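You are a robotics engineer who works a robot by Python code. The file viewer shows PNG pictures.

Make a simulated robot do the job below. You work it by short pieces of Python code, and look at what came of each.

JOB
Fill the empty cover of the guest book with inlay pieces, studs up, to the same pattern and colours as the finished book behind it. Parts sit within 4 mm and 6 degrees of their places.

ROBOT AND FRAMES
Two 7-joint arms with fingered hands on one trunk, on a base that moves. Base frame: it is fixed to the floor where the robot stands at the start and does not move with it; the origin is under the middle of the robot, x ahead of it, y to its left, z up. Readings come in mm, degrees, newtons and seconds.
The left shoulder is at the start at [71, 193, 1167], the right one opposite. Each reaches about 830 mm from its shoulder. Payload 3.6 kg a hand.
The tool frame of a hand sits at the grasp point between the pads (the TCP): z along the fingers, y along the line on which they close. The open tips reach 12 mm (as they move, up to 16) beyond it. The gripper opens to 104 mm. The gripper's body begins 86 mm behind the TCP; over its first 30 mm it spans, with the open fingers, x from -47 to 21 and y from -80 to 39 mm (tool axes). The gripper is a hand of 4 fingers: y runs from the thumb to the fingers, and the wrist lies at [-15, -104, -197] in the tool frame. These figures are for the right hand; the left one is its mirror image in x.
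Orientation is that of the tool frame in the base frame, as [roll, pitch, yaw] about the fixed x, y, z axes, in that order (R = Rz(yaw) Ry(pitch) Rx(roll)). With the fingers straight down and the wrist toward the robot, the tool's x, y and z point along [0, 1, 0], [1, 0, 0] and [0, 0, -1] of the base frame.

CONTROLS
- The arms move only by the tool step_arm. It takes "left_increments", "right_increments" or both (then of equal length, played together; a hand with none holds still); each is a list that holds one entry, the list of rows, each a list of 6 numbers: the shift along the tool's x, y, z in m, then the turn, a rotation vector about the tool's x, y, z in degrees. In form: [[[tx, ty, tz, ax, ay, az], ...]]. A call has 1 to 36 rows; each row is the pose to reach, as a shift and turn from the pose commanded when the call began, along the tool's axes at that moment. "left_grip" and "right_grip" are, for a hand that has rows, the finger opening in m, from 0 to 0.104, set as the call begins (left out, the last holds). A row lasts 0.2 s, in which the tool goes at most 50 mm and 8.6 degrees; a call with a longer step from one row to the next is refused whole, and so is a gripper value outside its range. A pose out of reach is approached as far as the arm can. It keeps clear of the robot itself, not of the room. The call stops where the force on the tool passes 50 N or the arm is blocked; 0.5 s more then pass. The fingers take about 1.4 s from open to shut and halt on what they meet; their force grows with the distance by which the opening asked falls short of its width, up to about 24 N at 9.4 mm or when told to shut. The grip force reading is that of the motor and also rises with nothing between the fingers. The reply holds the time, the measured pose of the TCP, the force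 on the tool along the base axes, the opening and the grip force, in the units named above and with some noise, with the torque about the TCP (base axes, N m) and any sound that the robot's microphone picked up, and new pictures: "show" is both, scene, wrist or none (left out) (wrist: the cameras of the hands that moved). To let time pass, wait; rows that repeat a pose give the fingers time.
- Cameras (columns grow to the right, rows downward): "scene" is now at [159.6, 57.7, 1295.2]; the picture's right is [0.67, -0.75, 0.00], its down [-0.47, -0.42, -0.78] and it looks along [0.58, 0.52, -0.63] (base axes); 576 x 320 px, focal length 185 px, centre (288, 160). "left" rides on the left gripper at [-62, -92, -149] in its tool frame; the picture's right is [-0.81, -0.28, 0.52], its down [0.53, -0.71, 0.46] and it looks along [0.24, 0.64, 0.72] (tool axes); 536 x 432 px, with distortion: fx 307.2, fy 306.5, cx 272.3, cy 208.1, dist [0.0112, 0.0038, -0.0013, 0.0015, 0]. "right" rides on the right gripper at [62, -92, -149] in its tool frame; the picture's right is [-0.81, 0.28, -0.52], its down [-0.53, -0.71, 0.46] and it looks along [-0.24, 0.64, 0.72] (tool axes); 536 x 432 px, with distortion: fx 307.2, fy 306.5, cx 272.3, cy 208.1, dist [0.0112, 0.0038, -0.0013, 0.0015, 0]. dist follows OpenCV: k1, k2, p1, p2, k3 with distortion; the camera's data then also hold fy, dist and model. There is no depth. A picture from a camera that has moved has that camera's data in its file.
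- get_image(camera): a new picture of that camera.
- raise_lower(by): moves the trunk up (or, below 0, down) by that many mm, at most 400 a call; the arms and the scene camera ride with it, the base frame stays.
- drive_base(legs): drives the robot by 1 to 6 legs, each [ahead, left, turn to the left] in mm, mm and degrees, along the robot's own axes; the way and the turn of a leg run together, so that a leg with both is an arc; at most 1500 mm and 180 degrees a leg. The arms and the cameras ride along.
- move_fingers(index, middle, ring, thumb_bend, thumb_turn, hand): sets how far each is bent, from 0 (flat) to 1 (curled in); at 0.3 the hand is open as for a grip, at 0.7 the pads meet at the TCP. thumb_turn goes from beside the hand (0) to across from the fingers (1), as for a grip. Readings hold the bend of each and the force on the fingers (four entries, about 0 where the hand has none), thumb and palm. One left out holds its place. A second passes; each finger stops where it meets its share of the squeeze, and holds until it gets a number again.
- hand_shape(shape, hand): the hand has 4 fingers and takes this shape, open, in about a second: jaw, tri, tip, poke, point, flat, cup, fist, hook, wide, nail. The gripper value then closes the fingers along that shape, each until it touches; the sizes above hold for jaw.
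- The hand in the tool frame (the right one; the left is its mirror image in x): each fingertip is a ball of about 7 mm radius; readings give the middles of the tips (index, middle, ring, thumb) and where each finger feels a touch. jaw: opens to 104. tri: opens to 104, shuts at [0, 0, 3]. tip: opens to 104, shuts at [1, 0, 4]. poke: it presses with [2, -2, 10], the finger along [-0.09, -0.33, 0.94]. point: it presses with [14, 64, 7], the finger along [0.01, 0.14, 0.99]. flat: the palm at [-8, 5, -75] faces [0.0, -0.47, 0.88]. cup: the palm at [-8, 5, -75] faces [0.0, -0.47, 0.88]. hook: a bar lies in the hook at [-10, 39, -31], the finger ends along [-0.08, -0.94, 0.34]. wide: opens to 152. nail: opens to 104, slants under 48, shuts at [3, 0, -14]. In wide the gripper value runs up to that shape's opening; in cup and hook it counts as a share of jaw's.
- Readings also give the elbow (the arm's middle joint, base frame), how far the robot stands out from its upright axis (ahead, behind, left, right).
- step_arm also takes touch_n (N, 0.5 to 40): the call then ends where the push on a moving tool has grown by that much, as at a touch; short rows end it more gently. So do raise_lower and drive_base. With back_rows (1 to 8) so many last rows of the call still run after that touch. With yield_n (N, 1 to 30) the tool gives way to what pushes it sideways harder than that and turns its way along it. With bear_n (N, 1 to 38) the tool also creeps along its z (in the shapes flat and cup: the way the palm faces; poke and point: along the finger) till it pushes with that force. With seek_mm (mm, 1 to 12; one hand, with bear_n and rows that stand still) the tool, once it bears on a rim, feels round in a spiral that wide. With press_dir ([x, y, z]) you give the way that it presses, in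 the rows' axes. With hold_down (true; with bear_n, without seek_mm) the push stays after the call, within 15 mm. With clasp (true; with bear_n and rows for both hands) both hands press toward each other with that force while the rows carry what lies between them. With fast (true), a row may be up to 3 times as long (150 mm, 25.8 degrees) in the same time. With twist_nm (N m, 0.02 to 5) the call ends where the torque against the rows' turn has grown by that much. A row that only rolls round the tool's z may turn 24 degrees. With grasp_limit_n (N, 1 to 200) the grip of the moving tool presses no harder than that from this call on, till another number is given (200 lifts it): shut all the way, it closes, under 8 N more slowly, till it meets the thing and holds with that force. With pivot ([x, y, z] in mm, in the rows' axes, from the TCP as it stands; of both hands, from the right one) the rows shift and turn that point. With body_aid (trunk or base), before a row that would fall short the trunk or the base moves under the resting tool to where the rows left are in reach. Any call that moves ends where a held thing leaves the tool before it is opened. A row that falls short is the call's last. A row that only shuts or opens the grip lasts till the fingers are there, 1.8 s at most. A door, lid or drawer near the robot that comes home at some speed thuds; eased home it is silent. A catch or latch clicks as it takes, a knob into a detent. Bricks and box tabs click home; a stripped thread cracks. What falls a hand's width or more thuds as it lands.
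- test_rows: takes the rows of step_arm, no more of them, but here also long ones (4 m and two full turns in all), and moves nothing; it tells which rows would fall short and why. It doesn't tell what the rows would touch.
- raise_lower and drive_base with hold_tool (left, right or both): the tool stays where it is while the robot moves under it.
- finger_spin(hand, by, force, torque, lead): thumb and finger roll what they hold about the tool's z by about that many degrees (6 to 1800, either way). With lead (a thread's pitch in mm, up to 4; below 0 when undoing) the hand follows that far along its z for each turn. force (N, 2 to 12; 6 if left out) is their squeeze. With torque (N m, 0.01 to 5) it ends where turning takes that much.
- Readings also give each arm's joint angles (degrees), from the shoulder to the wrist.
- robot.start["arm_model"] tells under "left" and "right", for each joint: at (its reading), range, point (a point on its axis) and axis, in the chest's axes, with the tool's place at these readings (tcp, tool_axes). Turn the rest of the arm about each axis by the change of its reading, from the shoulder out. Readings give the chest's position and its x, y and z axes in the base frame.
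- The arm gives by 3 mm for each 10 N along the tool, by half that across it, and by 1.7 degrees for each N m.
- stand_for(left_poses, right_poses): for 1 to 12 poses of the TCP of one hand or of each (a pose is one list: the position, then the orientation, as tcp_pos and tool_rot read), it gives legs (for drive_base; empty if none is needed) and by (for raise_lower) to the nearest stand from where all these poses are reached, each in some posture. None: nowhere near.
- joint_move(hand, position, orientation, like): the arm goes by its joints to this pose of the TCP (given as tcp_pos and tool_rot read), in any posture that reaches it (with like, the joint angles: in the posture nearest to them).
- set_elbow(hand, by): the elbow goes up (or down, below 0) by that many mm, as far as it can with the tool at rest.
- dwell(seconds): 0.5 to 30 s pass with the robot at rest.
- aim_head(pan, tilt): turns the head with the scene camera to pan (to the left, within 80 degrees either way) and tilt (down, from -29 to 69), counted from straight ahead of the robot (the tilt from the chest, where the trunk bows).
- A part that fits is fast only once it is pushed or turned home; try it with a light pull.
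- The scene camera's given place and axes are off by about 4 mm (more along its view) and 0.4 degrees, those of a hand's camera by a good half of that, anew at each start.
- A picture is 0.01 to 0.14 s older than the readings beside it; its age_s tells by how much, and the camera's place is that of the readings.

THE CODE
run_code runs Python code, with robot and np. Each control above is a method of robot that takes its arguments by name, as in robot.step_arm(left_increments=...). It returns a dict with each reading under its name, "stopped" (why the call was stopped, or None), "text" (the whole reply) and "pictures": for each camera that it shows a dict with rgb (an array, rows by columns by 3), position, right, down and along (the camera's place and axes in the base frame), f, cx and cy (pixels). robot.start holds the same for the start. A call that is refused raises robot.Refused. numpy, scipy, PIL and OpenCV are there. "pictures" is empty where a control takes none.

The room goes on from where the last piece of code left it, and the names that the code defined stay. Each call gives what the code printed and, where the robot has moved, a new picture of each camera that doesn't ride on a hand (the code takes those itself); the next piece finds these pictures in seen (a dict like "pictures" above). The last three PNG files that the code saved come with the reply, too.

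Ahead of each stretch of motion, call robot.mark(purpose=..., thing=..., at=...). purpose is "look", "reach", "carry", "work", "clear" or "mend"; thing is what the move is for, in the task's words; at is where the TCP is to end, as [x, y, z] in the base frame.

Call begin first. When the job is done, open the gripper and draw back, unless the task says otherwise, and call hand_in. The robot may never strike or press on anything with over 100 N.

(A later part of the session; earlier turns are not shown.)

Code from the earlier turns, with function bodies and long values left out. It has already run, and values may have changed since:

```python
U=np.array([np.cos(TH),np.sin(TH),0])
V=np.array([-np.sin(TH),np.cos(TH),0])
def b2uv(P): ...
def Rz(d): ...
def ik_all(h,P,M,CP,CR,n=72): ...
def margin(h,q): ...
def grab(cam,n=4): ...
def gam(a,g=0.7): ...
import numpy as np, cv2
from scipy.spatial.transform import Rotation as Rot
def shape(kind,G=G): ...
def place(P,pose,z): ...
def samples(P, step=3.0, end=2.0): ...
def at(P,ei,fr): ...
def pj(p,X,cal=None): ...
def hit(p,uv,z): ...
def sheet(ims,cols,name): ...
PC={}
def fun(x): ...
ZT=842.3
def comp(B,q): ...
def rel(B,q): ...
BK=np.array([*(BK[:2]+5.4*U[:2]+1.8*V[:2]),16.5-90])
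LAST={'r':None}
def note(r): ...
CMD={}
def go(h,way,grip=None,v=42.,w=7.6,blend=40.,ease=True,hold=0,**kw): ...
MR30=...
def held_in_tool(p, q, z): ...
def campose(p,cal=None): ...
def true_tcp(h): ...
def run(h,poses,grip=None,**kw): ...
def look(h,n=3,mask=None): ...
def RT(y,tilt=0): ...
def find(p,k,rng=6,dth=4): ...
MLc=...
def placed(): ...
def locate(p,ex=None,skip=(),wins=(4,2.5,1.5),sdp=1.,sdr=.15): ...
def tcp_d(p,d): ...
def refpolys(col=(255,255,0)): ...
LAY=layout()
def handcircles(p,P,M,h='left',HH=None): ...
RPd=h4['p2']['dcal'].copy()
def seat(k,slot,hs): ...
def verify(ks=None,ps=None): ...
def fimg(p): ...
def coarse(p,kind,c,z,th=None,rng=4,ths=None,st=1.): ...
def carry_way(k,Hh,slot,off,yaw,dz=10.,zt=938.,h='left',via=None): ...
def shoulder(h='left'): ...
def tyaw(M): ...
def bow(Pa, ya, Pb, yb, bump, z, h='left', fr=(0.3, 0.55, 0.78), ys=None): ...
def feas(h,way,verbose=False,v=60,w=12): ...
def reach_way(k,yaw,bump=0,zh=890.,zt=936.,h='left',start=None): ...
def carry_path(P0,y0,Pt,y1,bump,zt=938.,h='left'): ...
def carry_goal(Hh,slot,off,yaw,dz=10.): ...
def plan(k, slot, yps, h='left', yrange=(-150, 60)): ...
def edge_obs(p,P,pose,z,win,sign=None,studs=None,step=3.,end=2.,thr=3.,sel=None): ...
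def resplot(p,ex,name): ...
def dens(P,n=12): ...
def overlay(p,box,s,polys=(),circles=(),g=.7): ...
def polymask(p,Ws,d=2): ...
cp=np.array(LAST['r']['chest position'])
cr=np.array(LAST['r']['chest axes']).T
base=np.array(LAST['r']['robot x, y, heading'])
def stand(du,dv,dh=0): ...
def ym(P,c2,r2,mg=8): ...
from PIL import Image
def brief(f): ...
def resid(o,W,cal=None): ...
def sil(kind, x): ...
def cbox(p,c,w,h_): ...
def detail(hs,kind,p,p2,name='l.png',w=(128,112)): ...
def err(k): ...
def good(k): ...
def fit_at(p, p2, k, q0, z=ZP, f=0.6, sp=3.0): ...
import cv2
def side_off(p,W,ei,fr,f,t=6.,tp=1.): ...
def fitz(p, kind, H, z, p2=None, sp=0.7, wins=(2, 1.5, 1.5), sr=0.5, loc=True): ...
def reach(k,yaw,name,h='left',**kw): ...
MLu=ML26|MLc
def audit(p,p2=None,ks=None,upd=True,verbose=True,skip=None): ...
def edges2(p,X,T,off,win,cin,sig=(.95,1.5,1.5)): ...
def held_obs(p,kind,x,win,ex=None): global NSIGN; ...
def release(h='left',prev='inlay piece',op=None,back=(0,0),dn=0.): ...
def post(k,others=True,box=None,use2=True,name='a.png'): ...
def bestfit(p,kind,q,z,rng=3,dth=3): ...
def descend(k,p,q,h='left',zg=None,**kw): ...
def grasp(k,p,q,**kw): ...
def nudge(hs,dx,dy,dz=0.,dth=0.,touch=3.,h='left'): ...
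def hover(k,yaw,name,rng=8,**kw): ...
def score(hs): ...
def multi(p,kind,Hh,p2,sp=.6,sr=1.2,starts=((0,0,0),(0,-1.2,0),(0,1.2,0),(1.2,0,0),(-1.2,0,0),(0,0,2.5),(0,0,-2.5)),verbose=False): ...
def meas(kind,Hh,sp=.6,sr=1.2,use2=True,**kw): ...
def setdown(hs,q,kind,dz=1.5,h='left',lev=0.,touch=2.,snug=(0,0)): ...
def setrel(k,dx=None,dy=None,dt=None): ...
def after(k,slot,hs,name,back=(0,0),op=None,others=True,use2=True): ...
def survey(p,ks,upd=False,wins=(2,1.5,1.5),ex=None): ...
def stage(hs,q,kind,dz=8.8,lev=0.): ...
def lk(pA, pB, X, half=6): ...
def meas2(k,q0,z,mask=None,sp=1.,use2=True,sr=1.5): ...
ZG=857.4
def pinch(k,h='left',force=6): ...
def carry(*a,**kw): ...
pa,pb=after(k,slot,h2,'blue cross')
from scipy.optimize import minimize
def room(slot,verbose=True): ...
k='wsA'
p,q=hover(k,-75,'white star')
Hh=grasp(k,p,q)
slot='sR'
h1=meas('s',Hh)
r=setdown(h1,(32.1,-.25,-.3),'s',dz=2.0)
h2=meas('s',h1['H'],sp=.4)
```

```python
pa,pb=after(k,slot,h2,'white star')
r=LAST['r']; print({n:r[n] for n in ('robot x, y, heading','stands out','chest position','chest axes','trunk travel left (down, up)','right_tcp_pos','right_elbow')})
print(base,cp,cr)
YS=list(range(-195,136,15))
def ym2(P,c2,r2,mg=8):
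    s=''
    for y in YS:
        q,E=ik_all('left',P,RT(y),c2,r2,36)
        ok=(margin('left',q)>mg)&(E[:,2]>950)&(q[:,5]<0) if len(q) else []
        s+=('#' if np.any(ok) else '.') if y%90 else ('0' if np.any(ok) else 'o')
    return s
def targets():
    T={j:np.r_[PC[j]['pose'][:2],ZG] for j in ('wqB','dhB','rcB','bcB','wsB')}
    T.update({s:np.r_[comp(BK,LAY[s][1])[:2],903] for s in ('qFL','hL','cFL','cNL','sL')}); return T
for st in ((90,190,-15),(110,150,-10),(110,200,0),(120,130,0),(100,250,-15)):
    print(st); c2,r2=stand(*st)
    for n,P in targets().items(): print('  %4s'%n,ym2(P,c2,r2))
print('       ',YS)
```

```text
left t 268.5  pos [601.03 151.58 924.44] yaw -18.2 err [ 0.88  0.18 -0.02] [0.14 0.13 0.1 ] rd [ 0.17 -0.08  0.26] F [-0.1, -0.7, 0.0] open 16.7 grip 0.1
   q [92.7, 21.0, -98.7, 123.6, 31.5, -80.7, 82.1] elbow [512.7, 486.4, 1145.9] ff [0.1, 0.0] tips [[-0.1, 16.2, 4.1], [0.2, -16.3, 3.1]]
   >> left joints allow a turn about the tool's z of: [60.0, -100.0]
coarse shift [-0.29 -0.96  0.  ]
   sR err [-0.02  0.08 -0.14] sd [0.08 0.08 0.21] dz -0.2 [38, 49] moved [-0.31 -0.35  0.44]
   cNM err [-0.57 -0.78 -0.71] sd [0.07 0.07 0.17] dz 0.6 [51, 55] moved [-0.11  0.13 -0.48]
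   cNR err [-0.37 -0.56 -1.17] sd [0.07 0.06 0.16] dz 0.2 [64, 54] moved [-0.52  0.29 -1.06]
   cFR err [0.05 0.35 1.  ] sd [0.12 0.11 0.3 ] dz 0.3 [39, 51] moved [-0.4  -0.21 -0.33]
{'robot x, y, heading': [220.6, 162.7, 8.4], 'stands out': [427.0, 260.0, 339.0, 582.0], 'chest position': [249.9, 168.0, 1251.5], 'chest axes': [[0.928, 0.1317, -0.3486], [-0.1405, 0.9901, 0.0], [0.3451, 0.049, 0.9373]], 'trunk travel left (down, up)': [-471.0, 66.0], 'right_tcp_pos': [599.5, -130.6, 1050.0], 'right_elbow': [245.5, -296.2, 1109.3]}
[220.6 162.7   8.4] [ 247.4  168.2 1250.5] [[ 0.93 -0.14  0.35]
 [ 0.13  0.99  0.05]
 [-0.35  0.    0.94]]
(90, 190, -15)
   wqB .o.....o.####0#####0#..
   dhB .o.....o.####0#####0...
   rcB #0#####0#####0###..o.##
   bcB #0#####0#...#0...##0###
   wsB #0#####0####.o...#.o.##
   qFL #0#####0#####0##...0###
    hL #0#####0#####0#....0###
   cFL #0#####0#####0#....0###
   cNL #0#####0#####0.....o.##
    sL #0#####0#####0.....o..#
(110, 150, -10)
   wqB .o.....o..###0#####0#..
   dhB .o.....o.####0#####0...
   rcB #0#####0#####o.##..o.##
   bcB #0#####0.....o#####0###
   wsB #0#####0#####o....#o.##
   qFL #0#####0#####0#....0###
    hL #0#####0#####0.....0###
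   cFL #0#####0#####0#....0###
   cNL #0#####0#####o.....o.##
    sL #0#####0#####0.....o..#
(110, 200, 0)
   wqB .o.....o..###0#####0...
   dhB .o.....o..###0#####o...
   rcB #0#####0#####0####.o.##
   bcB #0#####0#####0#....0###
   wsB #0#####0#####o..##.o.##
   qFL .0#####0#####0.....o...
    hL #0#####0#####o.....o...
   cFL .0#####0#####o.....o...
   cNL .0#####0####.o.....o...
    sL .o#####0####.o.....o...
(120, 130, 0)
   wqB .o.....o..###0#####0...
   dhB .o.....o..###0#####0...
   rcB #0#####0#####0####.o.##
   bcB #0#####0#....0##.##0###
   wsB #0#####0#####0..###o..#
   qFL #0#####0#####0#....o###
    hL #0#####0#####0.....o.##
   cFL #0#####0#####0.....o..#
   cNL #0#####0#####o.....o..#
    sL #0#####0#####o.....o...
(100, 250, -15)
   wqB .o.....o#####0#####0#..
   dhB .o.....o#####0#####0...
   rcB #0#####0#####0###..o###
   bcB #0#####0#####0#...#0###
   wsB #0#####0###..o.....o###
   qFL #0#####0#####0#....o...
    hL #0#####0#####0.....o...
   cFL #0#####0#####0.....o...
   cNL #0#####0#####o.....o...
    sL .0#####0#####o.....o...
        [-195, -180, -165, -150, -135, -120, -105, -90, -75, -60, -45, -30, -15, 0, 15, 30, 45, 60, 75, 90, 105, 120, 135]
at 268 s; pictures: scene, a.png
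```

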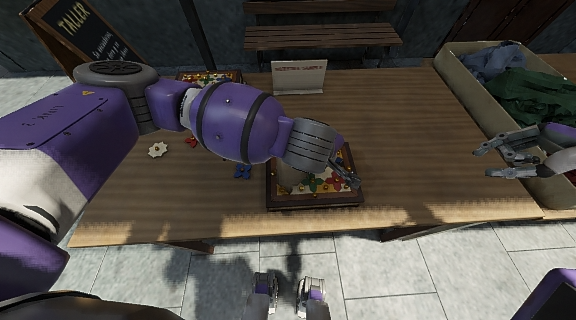

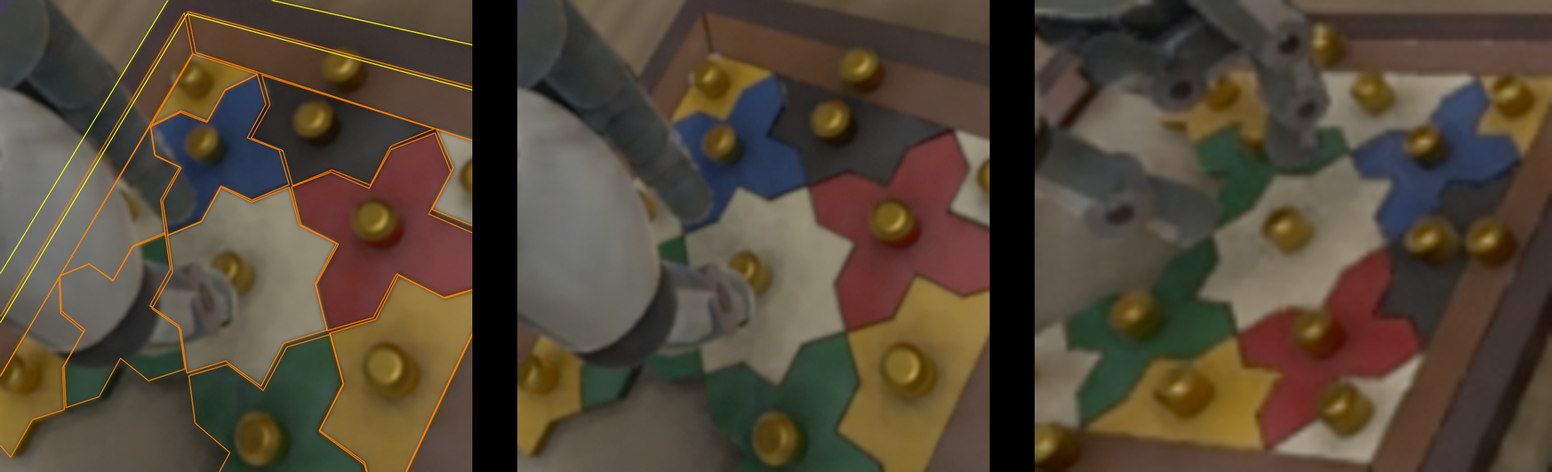

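```python
def simcam(p,st):
    o=np.r_[base[:2],0]; R=Rz(st[2]); q={k_:v for k_,v in p.items() if k_ in ('cam','f','cx','cy','fy','dist','model','rgb')}
    q['position']=o+st[0]*U+st[1]*V+R@(np.array(p['position'])-o)
    for n in ('right','down','along'): q[n]=R@np.array(p[n])
    return q
for st in ((60,200,-15),(70,170,-10),(70,220,-10),(80,180,-5),(50,250,-15),(80,140,-15)):
    c2,r2=stand(*st); q=simcam(pb,st); T=targets()
    print(st,'right cam px',[tuple(pj(q,np.array([T[s]]))[0].round().astype(int).tolist()) for s in ('qFL','hL','cNL','sL')])
    for n in ('wqB','dhB','bcB','wsB','hL','cNL'): print('  %4s'%n,ym2(T[n],c2,r2))
```

```text
(60, 200, -15) right cam px [(117, 249), (105, 280), (112, 300), (143, 273)]
   wqB .o.....o..###0#####0...
   dhB .o.....o..###0#####o...
   bcB #0#####0#####0#...#0###
   wsB #0#####0#####0.####o..#
    hL #0#####0#####0#....0###
   cNL #0#####0#####0#....o.##
(70, 170, -10) right cam px [(111, 264), (94, 299), (98, 323), (132, 295)]
   wqB .o.....o...##0#####o...
   dhB .o.....o..###0#####o...
   bcB #0#####0#####0#...#0###
   wsB #0#####0#####0#####o..#
    hL #0#####0#####0#....0###
   cNL #0#####0#####0.....o.##
(70, 220, -10) right cam px [(144, 261), (130, 296), (137, 320), (170, 292)]
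   wqB .o.....o..###0#####0...
   dhB .o.....o..###0#####o...
   bcB #0#####0#####0#....0###
   wsB #0#####0#####0.###.o.##
    hL #0#####0#####0#....o...
   cNL #0#####0#####o.....o...
(80, 180, -5) right cam px [(129, 279), (109, 318), (111, 347), (149, 318)]
   wqB .o.....o...##0#####o...
   dhB .o.....o..###0#####o...
   bcB #0#####0#####0#....0###
   wsB #0#####0#####0#####o..#
    hL #0#####0#####0.....o..#
   cNL #0#####0#####o.....o...
(50, 250, -15) right cam px [(152, 238), (143, 268), (152, 286), (181, 261)]
   wqB .o.....o..###0#####o...
   dhB .o.....o..###0#####o...
   bcB #0#####0#####0##...0###
   wsB #0#####0#####0####.o.##
    hL #0#####0#####0#....o...
   cNL #0#####0#####0.....o...
(80, 140, -15) right cam px [(73, 267), (57, 301), (60, 323), (94, 295)]
   wqB .o.....o..###0#####0...
   dhB .o.....o..###0#####0...
   bcB #0#####0.....o#..##0###
   wsB #0#####0#####0...##o..#
    hL #0#####0#..##0....#0###
   cNL #0#####0#####0...##0###
at 268 s; pictures: none, as the robot has not moved
```

```python
ps=grab('scene',3); print(b2uv(ps['position']),ps['position'][2])
for px in ((200,319),(288,319),(380,319)):
    print(px,[b2uv(hit(ps,np.array([px],float),z)[0]).round() for z in (839,740,450)])
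for px in ((267,273),(311,277)): print('toe',b2uv(hit(ps,np.array([px],float),30)[0]).round())
print(robot.start['stands out'] if 'stands out' in robot.start else None)
print(robot.stand_for(left_poses=[list(np.r_[PC['wqB']['pose'][:2],ZG])+list(Rot.from_matrix(RT(40)).as_euler('xyz',degrees=True)),list(np.r_[PC['dhB']['pose'][:2],ZG])+list(Rot.from_matrix(RT(20)).as_euler('xyz',degrees=True)),list(targets()['hL'])+list(Rot.from_matrix(RT(-155)).as_euler('xyz',degrees=True))])['text'][:400])
Image.fromarray(gam(ps['rgb'],.8)).resize((1440,800),Image.LANCZOS).save('s.png')
```

```text
[386.    84.69] 1347.0
(200, 319) [array([302., 276.]), array([286., 312.]), array([239., 420.])]
(288, 319) [array([293.,  90.]), array([276.,  91.]), array([224.,  92.])]
(380, 319) [array([ 284., -104.]), array([ 265., -142.]), array([ 208., -251.])]
toe [370. 211.]
toe [337. -53.]
[495.0, 260.0, 568.0, 326.0]
legs: [[150.0, 75.0, 0.0]]
by: -100.0
at 268 s; pictures: scene, s.png
```

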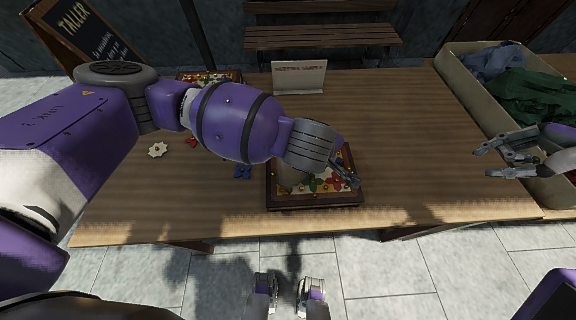

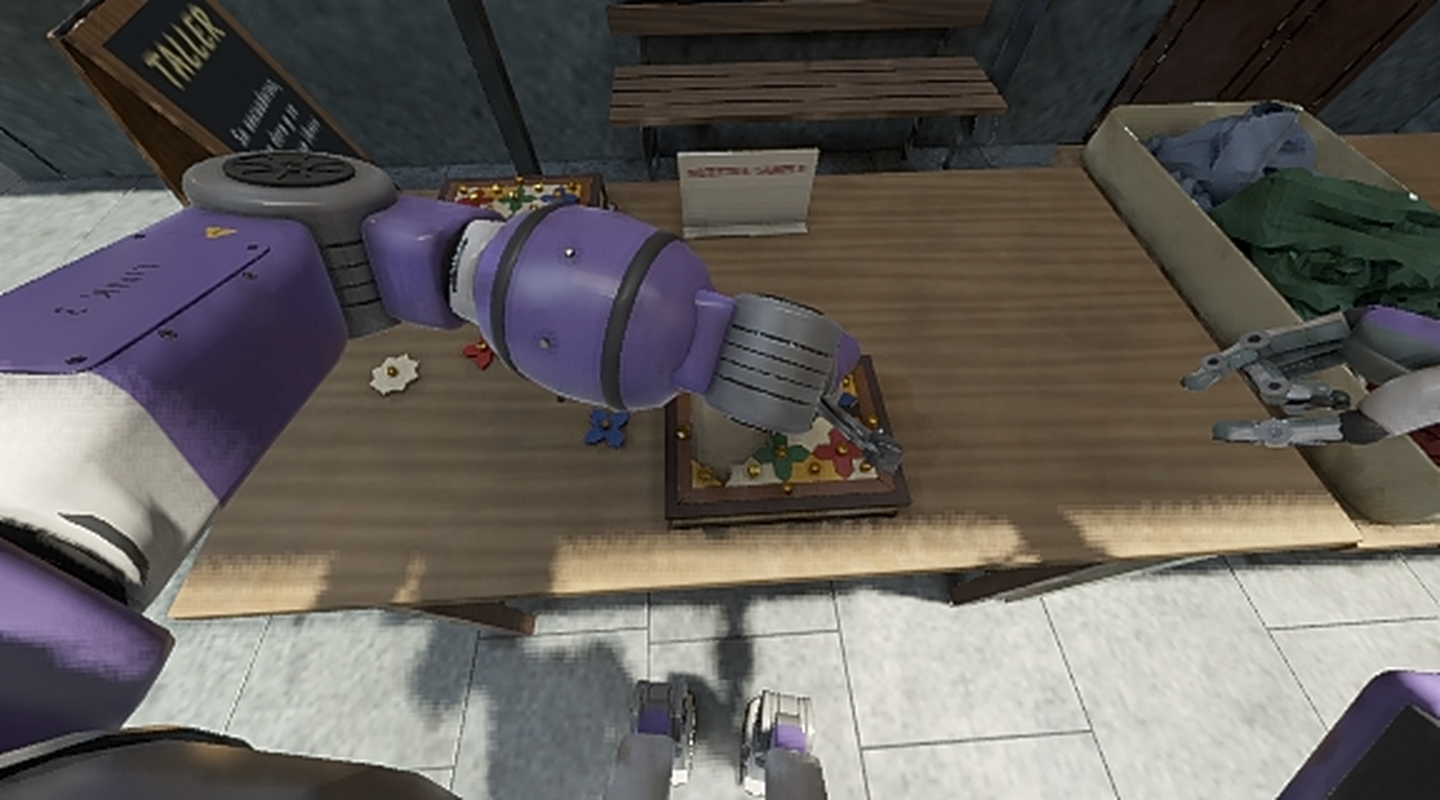

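```python
P0,M0=CMD['left']; P1=P0+20*U+45*V+[0,0,50]
robot.mark(purpose='reach',thing='white quarter star',at=[*PC['wqB']['pose'][:2],ZG])
go('left',[(P0+[0,0,22]+6*V,M0),(P1,RT(-22))],v=35,blend=15)
r=note(robot.drive_base(legs=[[22,210,-15]])); r=LAST['r']; print(r['stopped'],r['robot x, y, heading'],r['chest position'],r['left_tcp_pos'],r['right_tcp_pos'])
print(b2uv(np.r_[r['robot x, y, heading'][:2],0]))
CMD['left']=true_tcp('left'); CMD['right']=true_tcp('right')
pl=look('left',4,MLu); pr_=look('right',4,MR30)
sheet([overlay(pl,(0,0,536,432),1,refpolys()),overlay(pr_,(0,0,536,432),1,refpolys())],2,'a.png'); Image.open('a.png').resize((1608,648),Image.LANCZOS).save('a.png')
```

```text
left t 269.6  pos [607.36 200.19 974.79] yaw -5.4 err [ 0.17 -0.02  0.34] [-0.23  0.02 -0.1 ] rd [ 0.34 -0.19  0.11] F [-0.2, 0.4, -0.6] open 16.7 grip 0.0
   q [97.0, 27.0, -93.2, 130.2, 37.9, -90.3, 89.7] elbow [506.0, 517.0, 1177.5] ff [0.0, 0.0] tips [[-0.1, 16.2, 4.1], [0.2, -16.3, 3.1]]
   >> left joints allow a turn about the tool's z of: [250.0, -80.0]
None [236.5, 371.5, -7.3] [268.5, 365.1, 1250.9] [624.0, 302.8, 973.5] [528.7, -13.0, 1050.3]
[329.74 291.92]
at 272 s; pictures: scene, a.png
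```

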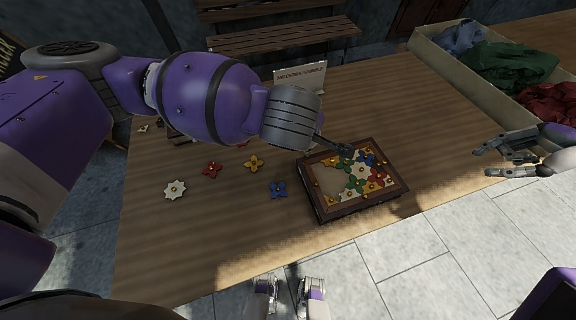

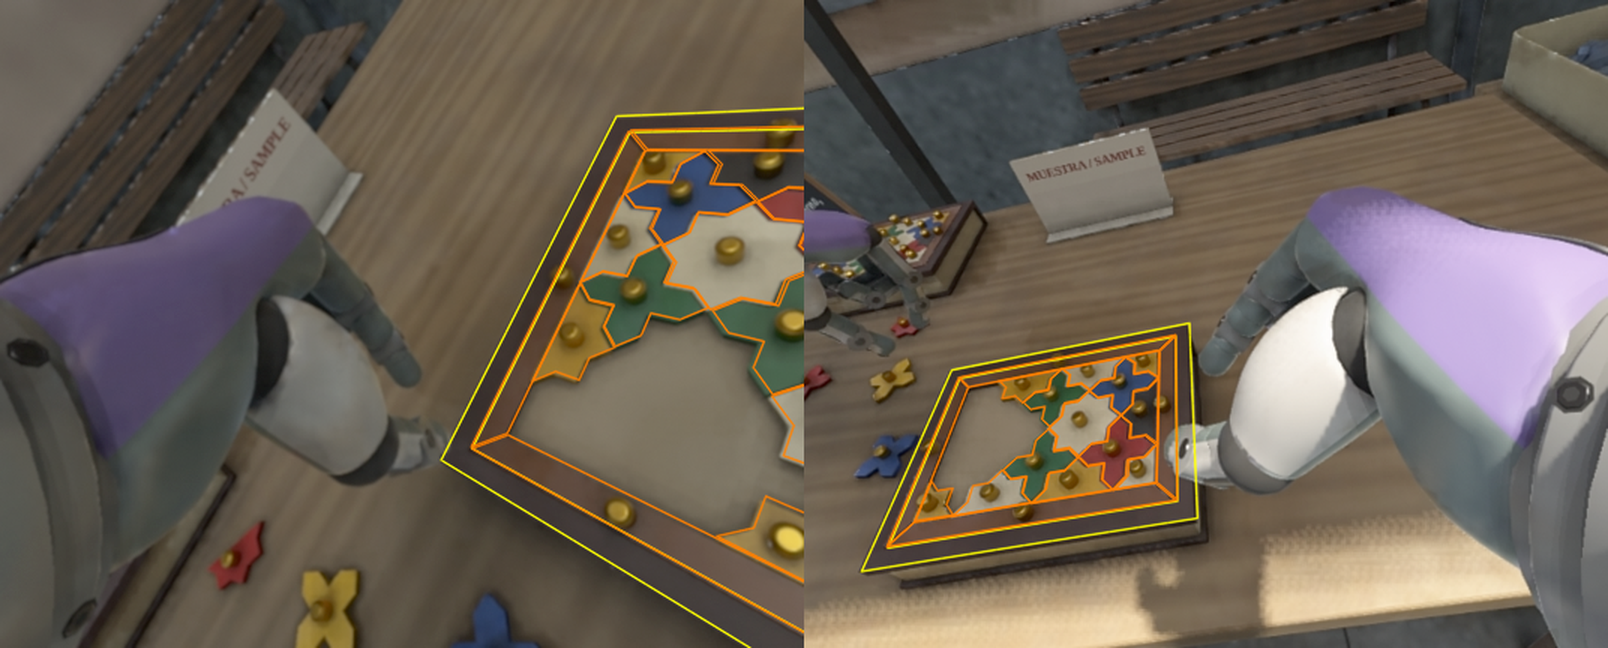

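```python
print('old RPd',RPd)
for pp in (pl,pr_):
    pp['dcal']=np.zeros(6) if pp is pl else RPd.copy()
    locate(pp,skip=['dhA'],wins=(4,2.5,1.5,1.5),sdp=2.5,sdr=.3); R,o=campose(pp); print(pp['cam'],pp['dcal'],'world shift',R@pp['dcal'][:3])
Pv,Mv=tcp_d(pl,pl['dcal']); print('tcp by vision - reading',Pv-pl['tcp'][0],Rot.from_matrix(Mv@pl['tcp'][1].T).as_rotvec(degrees=True))
for j in ('bcB','yc','rh'): find(pl,j,rng=4)
cp,cr=np.array(LAST['r']['chest position']),np.array(LAST['r']['chest axes']).T; base=np.array(LAST['r']['robot x, y, heading'])
plan('wqB','qFL',[20,35,50,65],yrange=(-190,60))
plan('dhB','hL',[0,15,30],yrange=(-190,60))
```

```text
old RPd [ 0.05 -0.6  -0.61  0.08  0.11 -0.02]
left [ 0.79 -1.77 -0.89 -0.12  0.1   0.14] world shift [-0.19 -1.85  1.04]
right [ 1.59 -0.17 -0.65  0.08  0.12  0.02] world shift [ 0.04 -1.71  0.23]
tcp by vision - reading [-0.55 -1.71  0.81] [ 0.12  0.15 -0.09]
bcB at [565.66 384.25  52.89] shift [-0.12  0.2   0.3 ] rms 0.16 24
yc at [655.65 458.95   5.59] shift [0.55 0.16 0.04] rms 0.23 44
rh at [741.07 510.75  82.34] shift [ 0.18  0.02 -0.32] rms 0.21 49
wqB pick 20 bump 0 -> qFL [(-144, 0)]
wqB pick 35 bump 0 -> qFL [(-129, 0)]
wqB pick 50 bump 0 -> qFL [(-114, 0)]
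wqB pick 65 bump 0 -> qFL [(-99, 0)]
dhB pick 0 bump 0 -> hL [(-176, 0)]
dhB pick 15 bump 0 -> hL [(-161, 0)]
dhB pick 30 bump 0 -> hL [(-146, 0)]
at 272 s; pictures: scene
```

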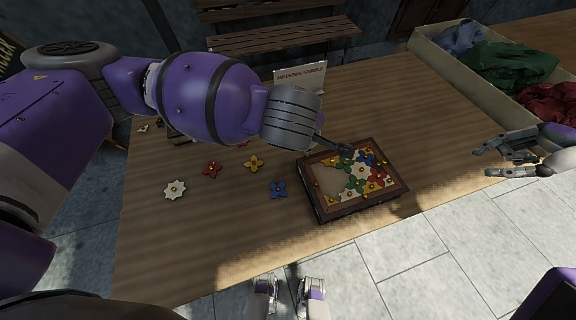

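```python
sh=np.array([.1,1.3,0]); BK=BK+sh
for d in PC.values(): d['pose']=d['pose']+sh
pr_['dcal']=RPd.copy(); locate(pr_,skip=['dhA'],wins=(3,2,1.5,1.5),sdp=2.5,sdr=.3); RPd=pr_['dcal'].copy(); print(RPd)
k='wqB'; p,q=hover(k,35,'white quarter star',zt=955.)
qd,rms=bestfit(p,'h',PC['dhB']['pose'],ZT,rng=3); print('dhB',qd,qd-PC['dhB']['pose'],rms)
```

```text
[ 0.39 -0.25 -0.18  0.08  0.11  0.02]
bump 0
left t 276.2  pos [811.14 858.88 890.05] yaw 51.5 err [0.72 0.17 0.05] [-0.03  0.1  -0.19] rd [ 0.16 -0.38  0.15] F [-0.6, -1.8, 0.2] open 22.6 grip 0.0
   q [89.8, 70.3, -91.9, 76.6, 47.9, -57.8, 84.5] elbow [469.2, 822.0, 1196.9] ff [0.0, 0.0] tips [[-0.2, 18.4, 4.4], [0.2, -20.1, 2.8]]
   >> left joints allow a turn about the tool's z of: [40.0, -70.0]
wqB at [810.47 856.42   1.17] shift [ 0.51 -1.38  0.01] 0.30436315528359575
dhB [842.71 806.11  11.98] [ 0.16 -1.36 -0.36] 0.48920510210943596
at 276 s; pictures: scene, l.png
```

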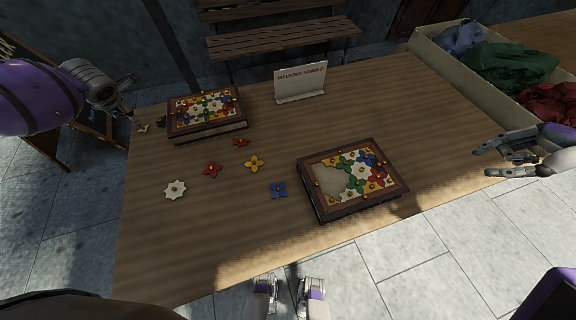

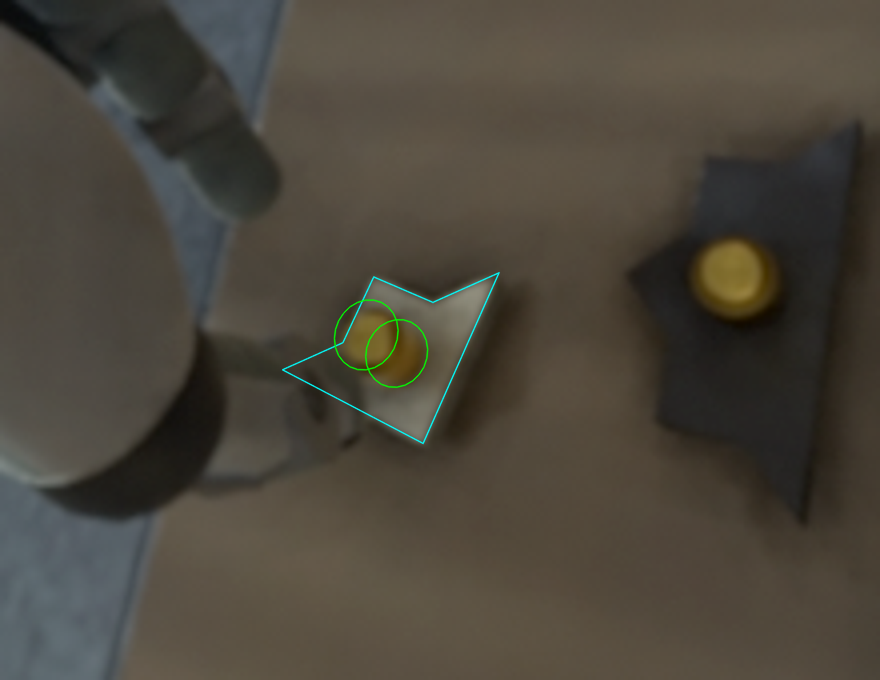

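```python
PC['dhB']['pose']=qd
Hh=grasp(k,p,q)
slot='qFL'; carry(k,Hh,slot,(.2,.1,0),-129,'white quarter star',dz=11.5,zt=952.)
h1=meas('q',Hh)
```

```text
left t 277.4  pos [810.1  858.19 856.23] yaw 51.5 err [-0.64  0.91 -1.16] [-0.03  0.07 -0.13] rd [ 0.4  -0.29  0.47] F [-1.0, -0.3, -0.7] open 22.6 grip 0.1
   q [85.9, 67.5, -92.3, 72.7, 46.2, -54.0, 87.0] elbow [478.1, 814.5, 1182.9] ff [0.1, 0.1] tips [[-0.2, 18.4, 4.4], [0.2, -20.1, 2.8]]
   >> left joints allow a turn about the tool's z of: [30.0, -60.0]
stud in tool [-0.04 -1.59 10.85] shift [-1.35  0.5   0.01] 0.22564363930025996
left t 278.5  pos [810.1  858.37 856.61] yaw 51.4 err [-0.47  0.86 -0.49] [ 0.03  0.   -0.1 ] rd [ 0.4  -0.27  0.49] F [0.1, -0.1, -0.4] open 12.0 grip 6.1
   q [85.9, 67.6, -92.3, 72.8, 46.2, -54.1, 87.0] elbow [478.1, 814.5, 1182.9] ff [4.7, 4.9] tips [[0.7, 13.3, 4.1], [0.7, -14.2, 3.5]]
   >> left joints allow a turn about the tool's z of: [30.0, -60.0]
gripped: moved [ 0.83  0.99 -0.26] in tool [-0.18 -0.46 11.23] rms 0.21 touch [[-1.8, 14.8, 12.0], [1.3, -16.1, 10.6]] high 7.5
Traceback (most recent call last):
  File "code154", line 2, in <module>
    Hh=grasp(k,p,q)
  File "code110", line 29, in grasp
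    def grasp(k,p,q,**kw): descend(k,p,q,**kw); return pinch(k)
                                                       ~~~~~^^^
  File "code140", line 19, in pinch
    if ff.mean()<.8*r[h+'_gripper_force'] or Hh[0][2]>13.6: raise RuntimeError('pinch may be on the top edge of the stud')
                                                            ^^^^^^^^^^^^^^^^^^^^^^^^^^^^^^^^^^^^^^^^^^^^^^^^^^^^^^^^^^^^^^
RuntimeError: pinch may be on the top edge of the stud
at 279 s; pictures: scene, s.png
```

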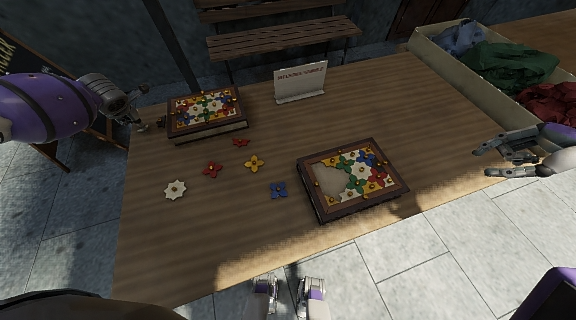

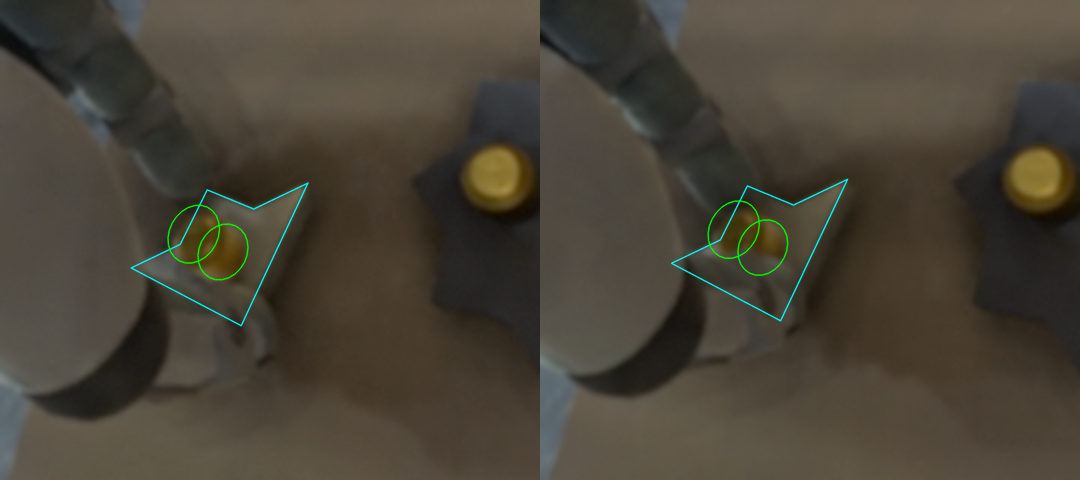

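```python
PC[k]['held']=False
P0,M0=CMD['left']; robot.mark(purpose='mend',thing='white quarter star',at=(P0+[0,0,1.3]).tolist())
run('left',[(P0+[0,0,.3],M0),(P0+[0,0,1.3],M0)],grip=21)
PC[k]['ff']=np.zeros(1); Hh=pinch(k)
```

```text
left t 279.6  pos [810.8  856.82 858.35] yaw 51.5 err [ 0.35 -0.9   0.07] [-0.05  0.11 -0.04] rd [-0.1  -0.32  0.35] F [-1.1, 0.3, 0.0] open 22.7 grip 0.1
   q [86.0, 67.7, -92.2, 73.0, 46.2, -54.2, 86.9] elbow [476.6, 816.1, 1182.3] ff [0.0, 0.0] tips [[0.7, 17.6, 3.7], [0.3, -19.1, 2.5]]
   >> left joints allow a turn about the tool's z of: [40.0, -60.0]
stud in tool [-0.78 -0.07 12.97] shift [ 2.22 -0.65 -1.9 ] 0.26644240524050716
left t 281.3  pos [810.81 856.77 858.75] yaw 51.5 err [ 0.27 -0.72  1.12] [-0.03  0.07 -0.02] rd [-0.11 -0.37  0.35] F [0.5, -0.8, 0.4] open 8.6 grip 3.3
   q [86.0, 67.7, -92.2, 73.0, 46.2, -54.3, 86.9] elbow [476.6, 816.1, 1182.3] ff [2.5, 2.5] tips [[-1.0, 11.0, 3.4], [0.1, -13.1, 3.2]]
   >> left joints allow a turn about the tool's z of: [40.0, -60.0]
gripped: moved [ 0.15 -0.36 -0.56] in tool [-1.09 -0.23 13.38] rms 0.11 touch [[-1.8, 6.2, 4.3], [-0.8, -6.1, 4.2]] high 0.9
Traceback (most recent call last):
  File "code155", line 4, in <module>
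    PC[k]['ff']=np.zeros(1); Hh=pinch(k)
                                ~~~~~^^^
  File "code140", line 19, in pinch
    if ff.mean()<.8*r[h+'_gripper_force'] or Hh[0][2]>13.6: raise RuntimeError('pinch may be on the top edge of the stud')
                                                            ^^^^^^^^^^^^^^^^^^^^^^^^^^^^^^^^^^^^^^^^^^^^^^^^^^^^^^^^^^^^^^
RuntimeError: pinch may be on the top edge of the stud
at 281 s; pictures: scene, s.png
```

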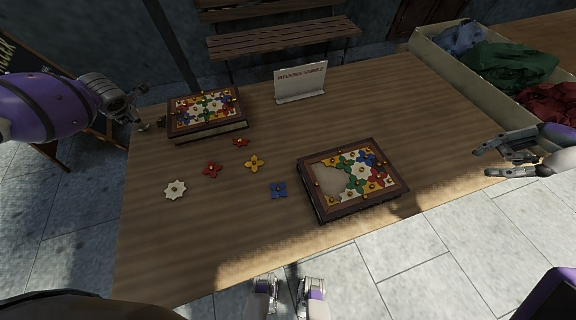

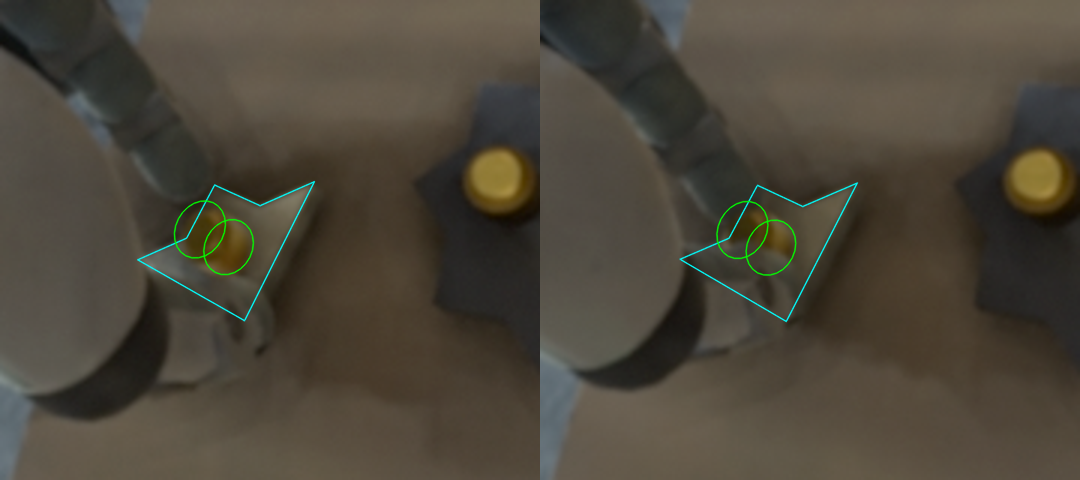

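```python
P0,M0=CMD['left']; robot.mark(purpose='mend',thing='white quarter star',at=(P0-[0,0,1.5]).tolist())
r=run('left',[(P0-[0,0,z],M0) for z in (.7,1.4,2.,2.)],grip=0,grasp_limit_n=6,touch_n=6); print(r['stopped'],r.get('left_touch'))
```

```text
left t 282.6  pos [810.93 857.03 858.24] yaw 51.6 err [ 0.32 -0.28  2.33] [ 0.06 -0.11  0.06] rd [-0.13 -0.33  0.36] F [-0.7, 0.4, 5.6] open 8.7 grip 6.2
   q [85.9, 67.6, -92.1, 72.8, 46.0, -54.1, 87.1] elbow [475.8, 814.1, 1185.3] ff [7.0, 5.1] tips [[-1.4, 10.0, 3.9], [-0.1, -12.0, 2.4]]
   >> left joints allow a turn about the tool's z of: [30.0, -60.0]
None [[-2.1, 7.6, 7.7], None, None, [-0.8, -6.8, 3.5]]
at 283 s; pictures: scene
```

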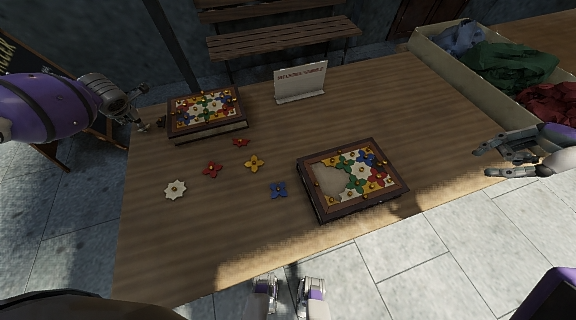

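```python
p2=look('left',3,MLc); q2,rms=bestfit(p2,'q',PC[k]['pose'],ZT,dth=5); Hh=held_in_tool(p2,q2,ZT); print(Hh[0],rms); Hh=(np.r_[Hh[0][:2],12.2],Hh[1]); PC[k]['held']=True
slot='qFL'; carry(k,Hh,slot,(.2,.1,0),-129,'white quarter star',dz=11.5,zt=952.)
h1=meas('q',Hh)
```

```text
[-1.31 -0.43 12.86] 0.1662427112511101
turn 35 -> -128 bump 0
left t 288.3  pos [616.64 276.85 911.77] yaw -110.5 err [ 0.96  0.11 -0.94] [-0.07 -0.09  0.28] rd [ 0.36 -0.65  0.63] F [-0.5, -0.4, 0.0] open 11.1 grip 2.9
   q [95.2, 28.9, -95.9, 101.9, 96.4, -48.6, -38.4] elbow [598.0, 647.1, 1164.7] ff [2.3, 2.4] tips [[-1.2, 10.5, 3.7], [0.0, -13.0, 1.9]]
   >> left joints allow a turn about the tool's z of: [150.0, -180.0]
24.7 held rel [-84.59  52.29 -89.11] dz 10.25 tilt(book xy) [-0.    0.94] sd [0.31 0.23 0.3  0.76 1.09 0.88] n 15 15 rms 0.24 | slip [-0.35 -1.02  0.15  0.87 -0.57  1.92] dcal [ 0.41 -0.53  0.39] | in tool [-1.73 -1.58 12.35] | spread [0.11 0.09]
at 288 s; pictures: scene, l.png
```

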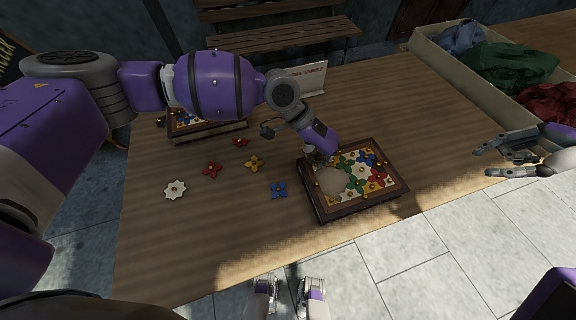

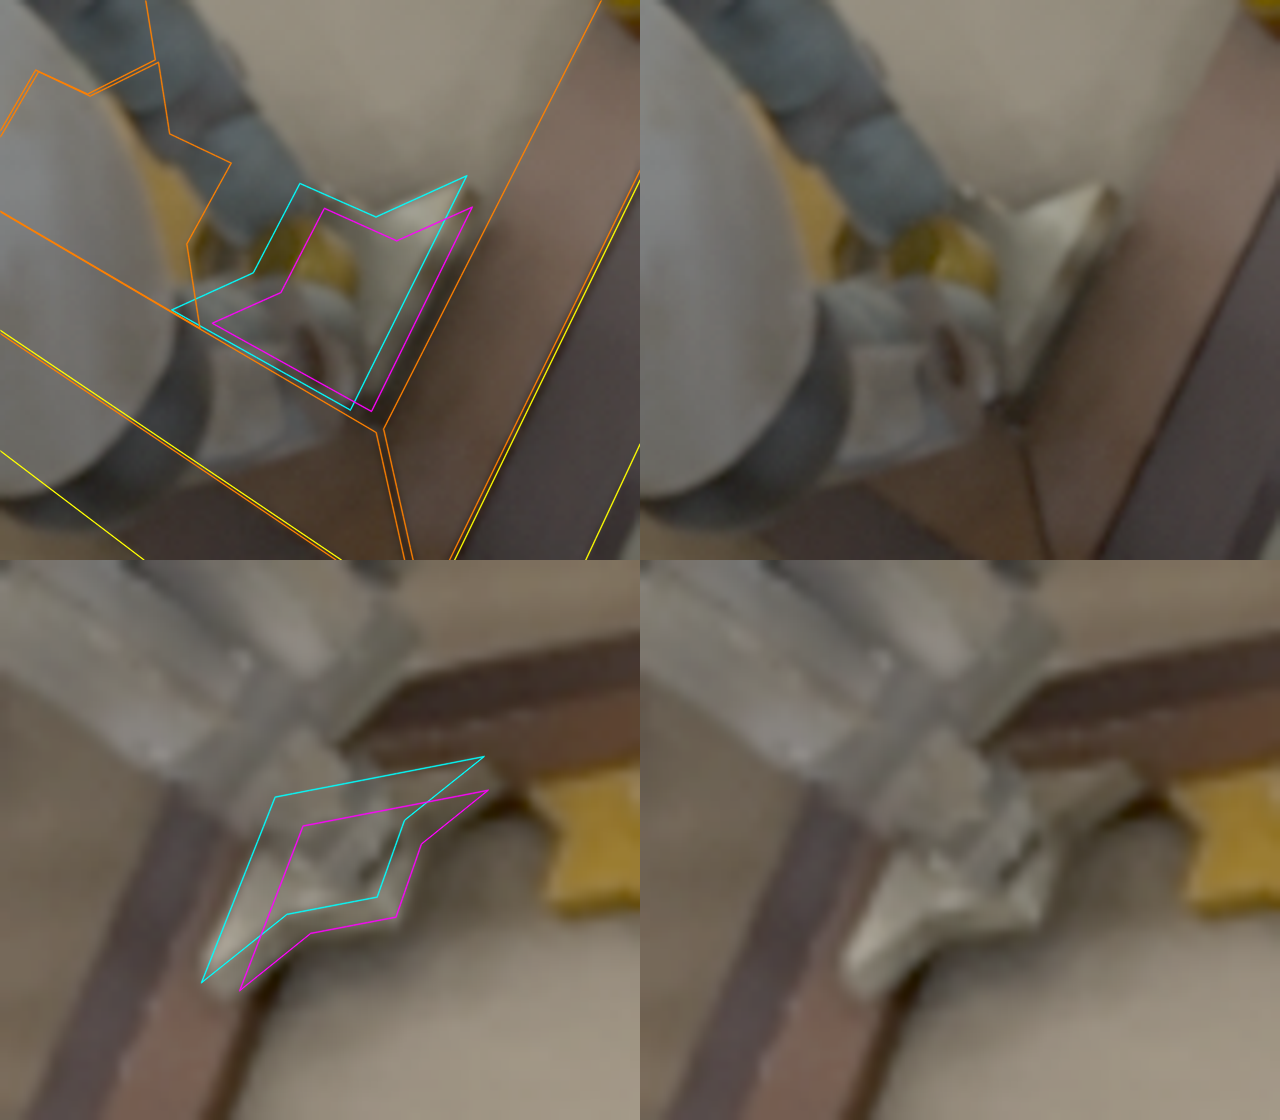

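```python
r=setdown(h1,(-83.8,52.2,270),'q',dz=1.7,snug=(-.8,.8)); print(r['stopped'],r.get('left_touch'))
h2=meas('q',h1['H'],sp=.5)
```

```text
left t 290.0  pos [617.36 276.91 903.07] yaw -111.4 err [ 0.45 -0.09  0.01] [-0.11  0.09  0.13] rd [ 0.74 -0.01 -0.37] F [-0.3, -0.2, -0.3] open 11.2 grip 3.0
   q [94.1, 28.5, -95.9, 100.6, 96.7, -48.7, -40.7] elbow [600.2, 643.8, 1160.0] ff [2.3, 2.2] tips [[-1.2, 10.5, 3.7], [0.0, -13.0, 1.9]]
   >> left joints allow a turn about the tool's z of: [150.0, -180.0]
None [[-2.7, 6.5, 4.2], None, None, [-0.7, -5.6, 2.4]]
19.4 held rel [-84.    53.12 -91.75] dz 2.11 tilt(book xy) [-0.34  1.15] sd [0.35 0.27 0.35 0.88 1.11 0.96] n 13 9 rms 0.21 | slip [ 0.19  0.6  -0.52 -0.08 -0.51 -0.84] dcal [ 0.39 -0.53  0.3 ] | in tool [-1.62 -0.96 11.83] | spread [0.12 0.19]
at 290 s; pictures: scene, l.png
```

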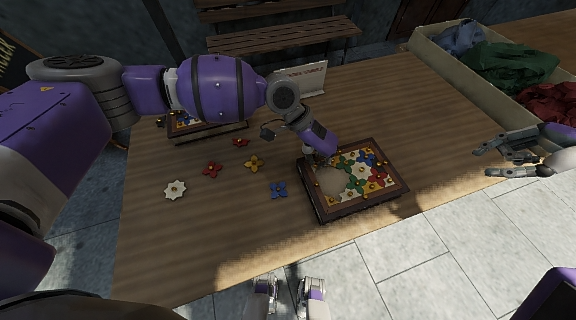

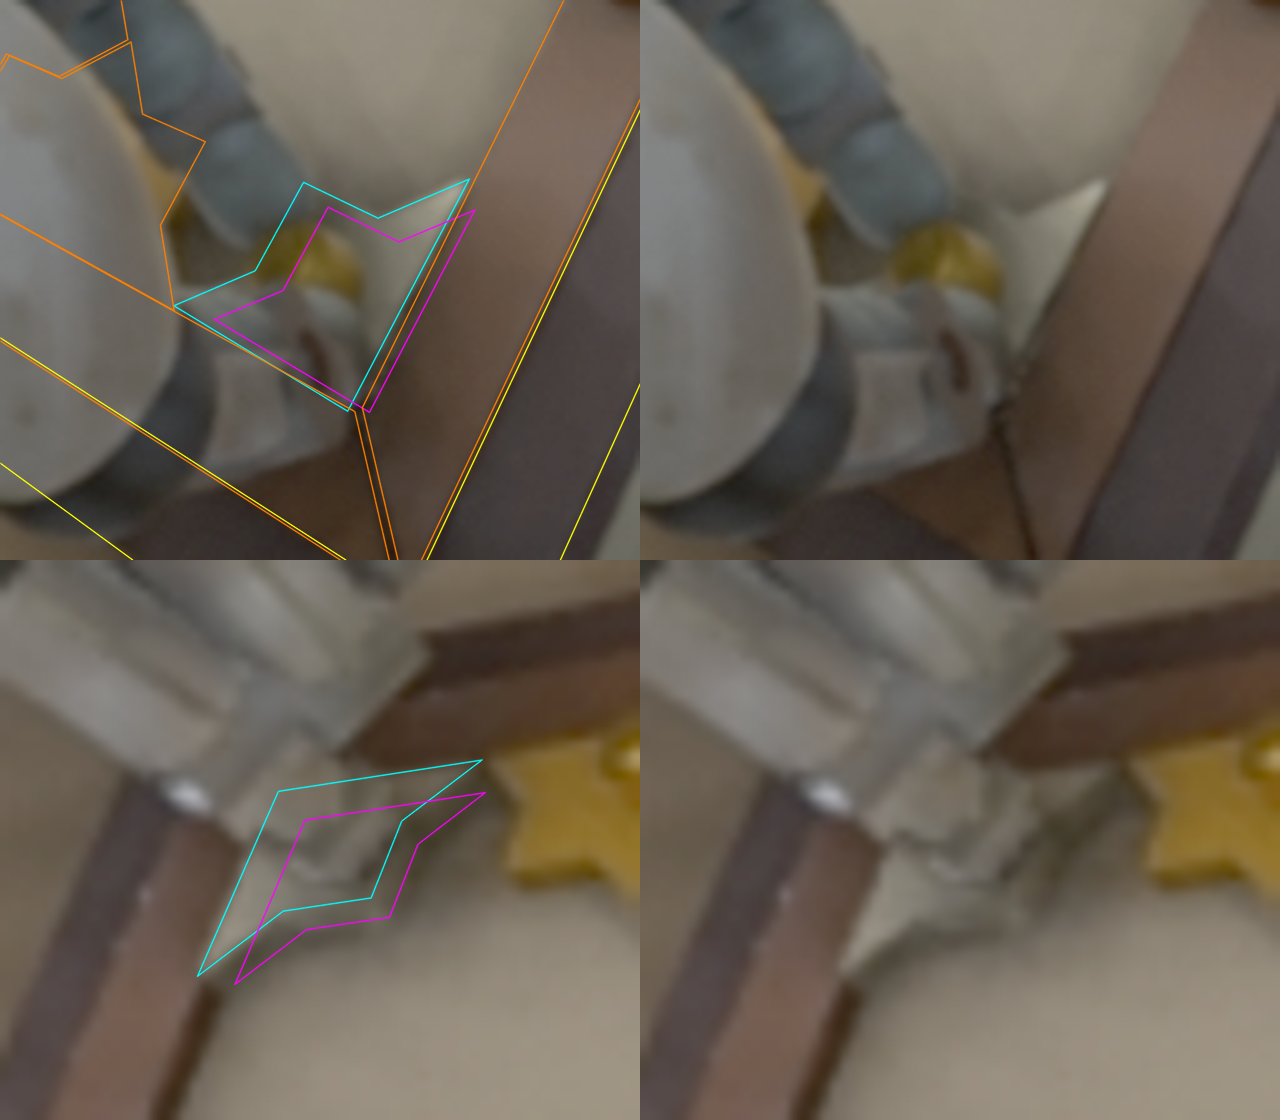

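```python
pa,pb=after(k,slot,h2,'white quarter star'); assert good(k)
o=survey(pa,['wqB','yqB','whB','gcA'])
plan('dhB','hL',[10,20],yrange=(-190,60))
k='dhB'; p,q=hover(k,15,'dark half star',zt=955.)
```

```text
left t 291.8  pos [617.39 276.86 923.75] yaw -111.4 err [ 0.38 -0.12 -0.32] [-0.09  0.05  0.05] rd [ 0.51 -0.26 -0.15] F [-0.1, -0.2, 0.1] open 17.8 grip 0.1
   q [96.0, 29.0, -94.5, 102.3, 97.6, -50.5, -39.0] elbow [602.9, 644.4, 1170.4] ff [0.1, 0.0] tips [[-0.3, 16.9, 4.2], [-0.9, -15.5, 3.3]]
   >> left joints allow a turn about the tool's z of: [150.0, -180.0]
coarse shift [0. 0. 0.]
   qFL err [ 0.03  0.4  -1.96] sd [0.16 0.12 0.56] dz -0.2 [20, 29] moved [-0.01 -0.61 -0.21]
   stripL err [-0.44  0.1   0.17] sd [0.16 0.06 0.05] dz 0.1 [118, 99] moved [ 0.09 -0.04  0.18]
   qFL err [ 0.07  0.73 -2.02] was [ 0.03  0.4  -1.96] sd [0.15 0.11 0.52] n 22 rms 0.20
   qNL err [-0.16  0.67 -0.53] was [-0.27  0.63 -0.98] sd [0.11 0.11 0.4 ] n 35 rms 0.27
   hNL err [-1.1  -0.39  0.32] was [-1.18 -0.29  0.42] sd [0.09 0.13 0.25] n 53 rms 0.16
   cNM err [-0.82 -0.05 -0.15] was [-0.57 -0.78 -0.71] sd [0.11 0.12 0.29] n 59 rms 0.39
dhB pick 10 bump 0 -> hL [(-165, 0)]
dhB pick 20 bump 0 -> hL [(-155, 0)]
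bump 0
left t 296.6  pos [845.32 805.58 889.57] yaw 31.7 err [ 1.87 -1.22 -0.43] [-0.02 -0.03 -0.05] rd [0.48 0.52 0.33] F [-1.2, 0.6, 0.0] open 25.3 grip 0.1
   q [91.4, 67.0, -93.4, 75.8, 50.5, -48.0, 68.8] elbow [482.3, 812.1, 1197.1] ff [0.0, 0.0] tips [[-1.1, 19.1, 4.0], [-0.6, -20.6, 3.0]]
   >> left joints allow a turn about the tool's z of: [20.0, -80.0]
dhB at [842.46 805.64  11.89] shift [-0.24 -0.47 -0.09] 0.3341854531060656
at 297 s; pictures: scene, a.png, l.png
```

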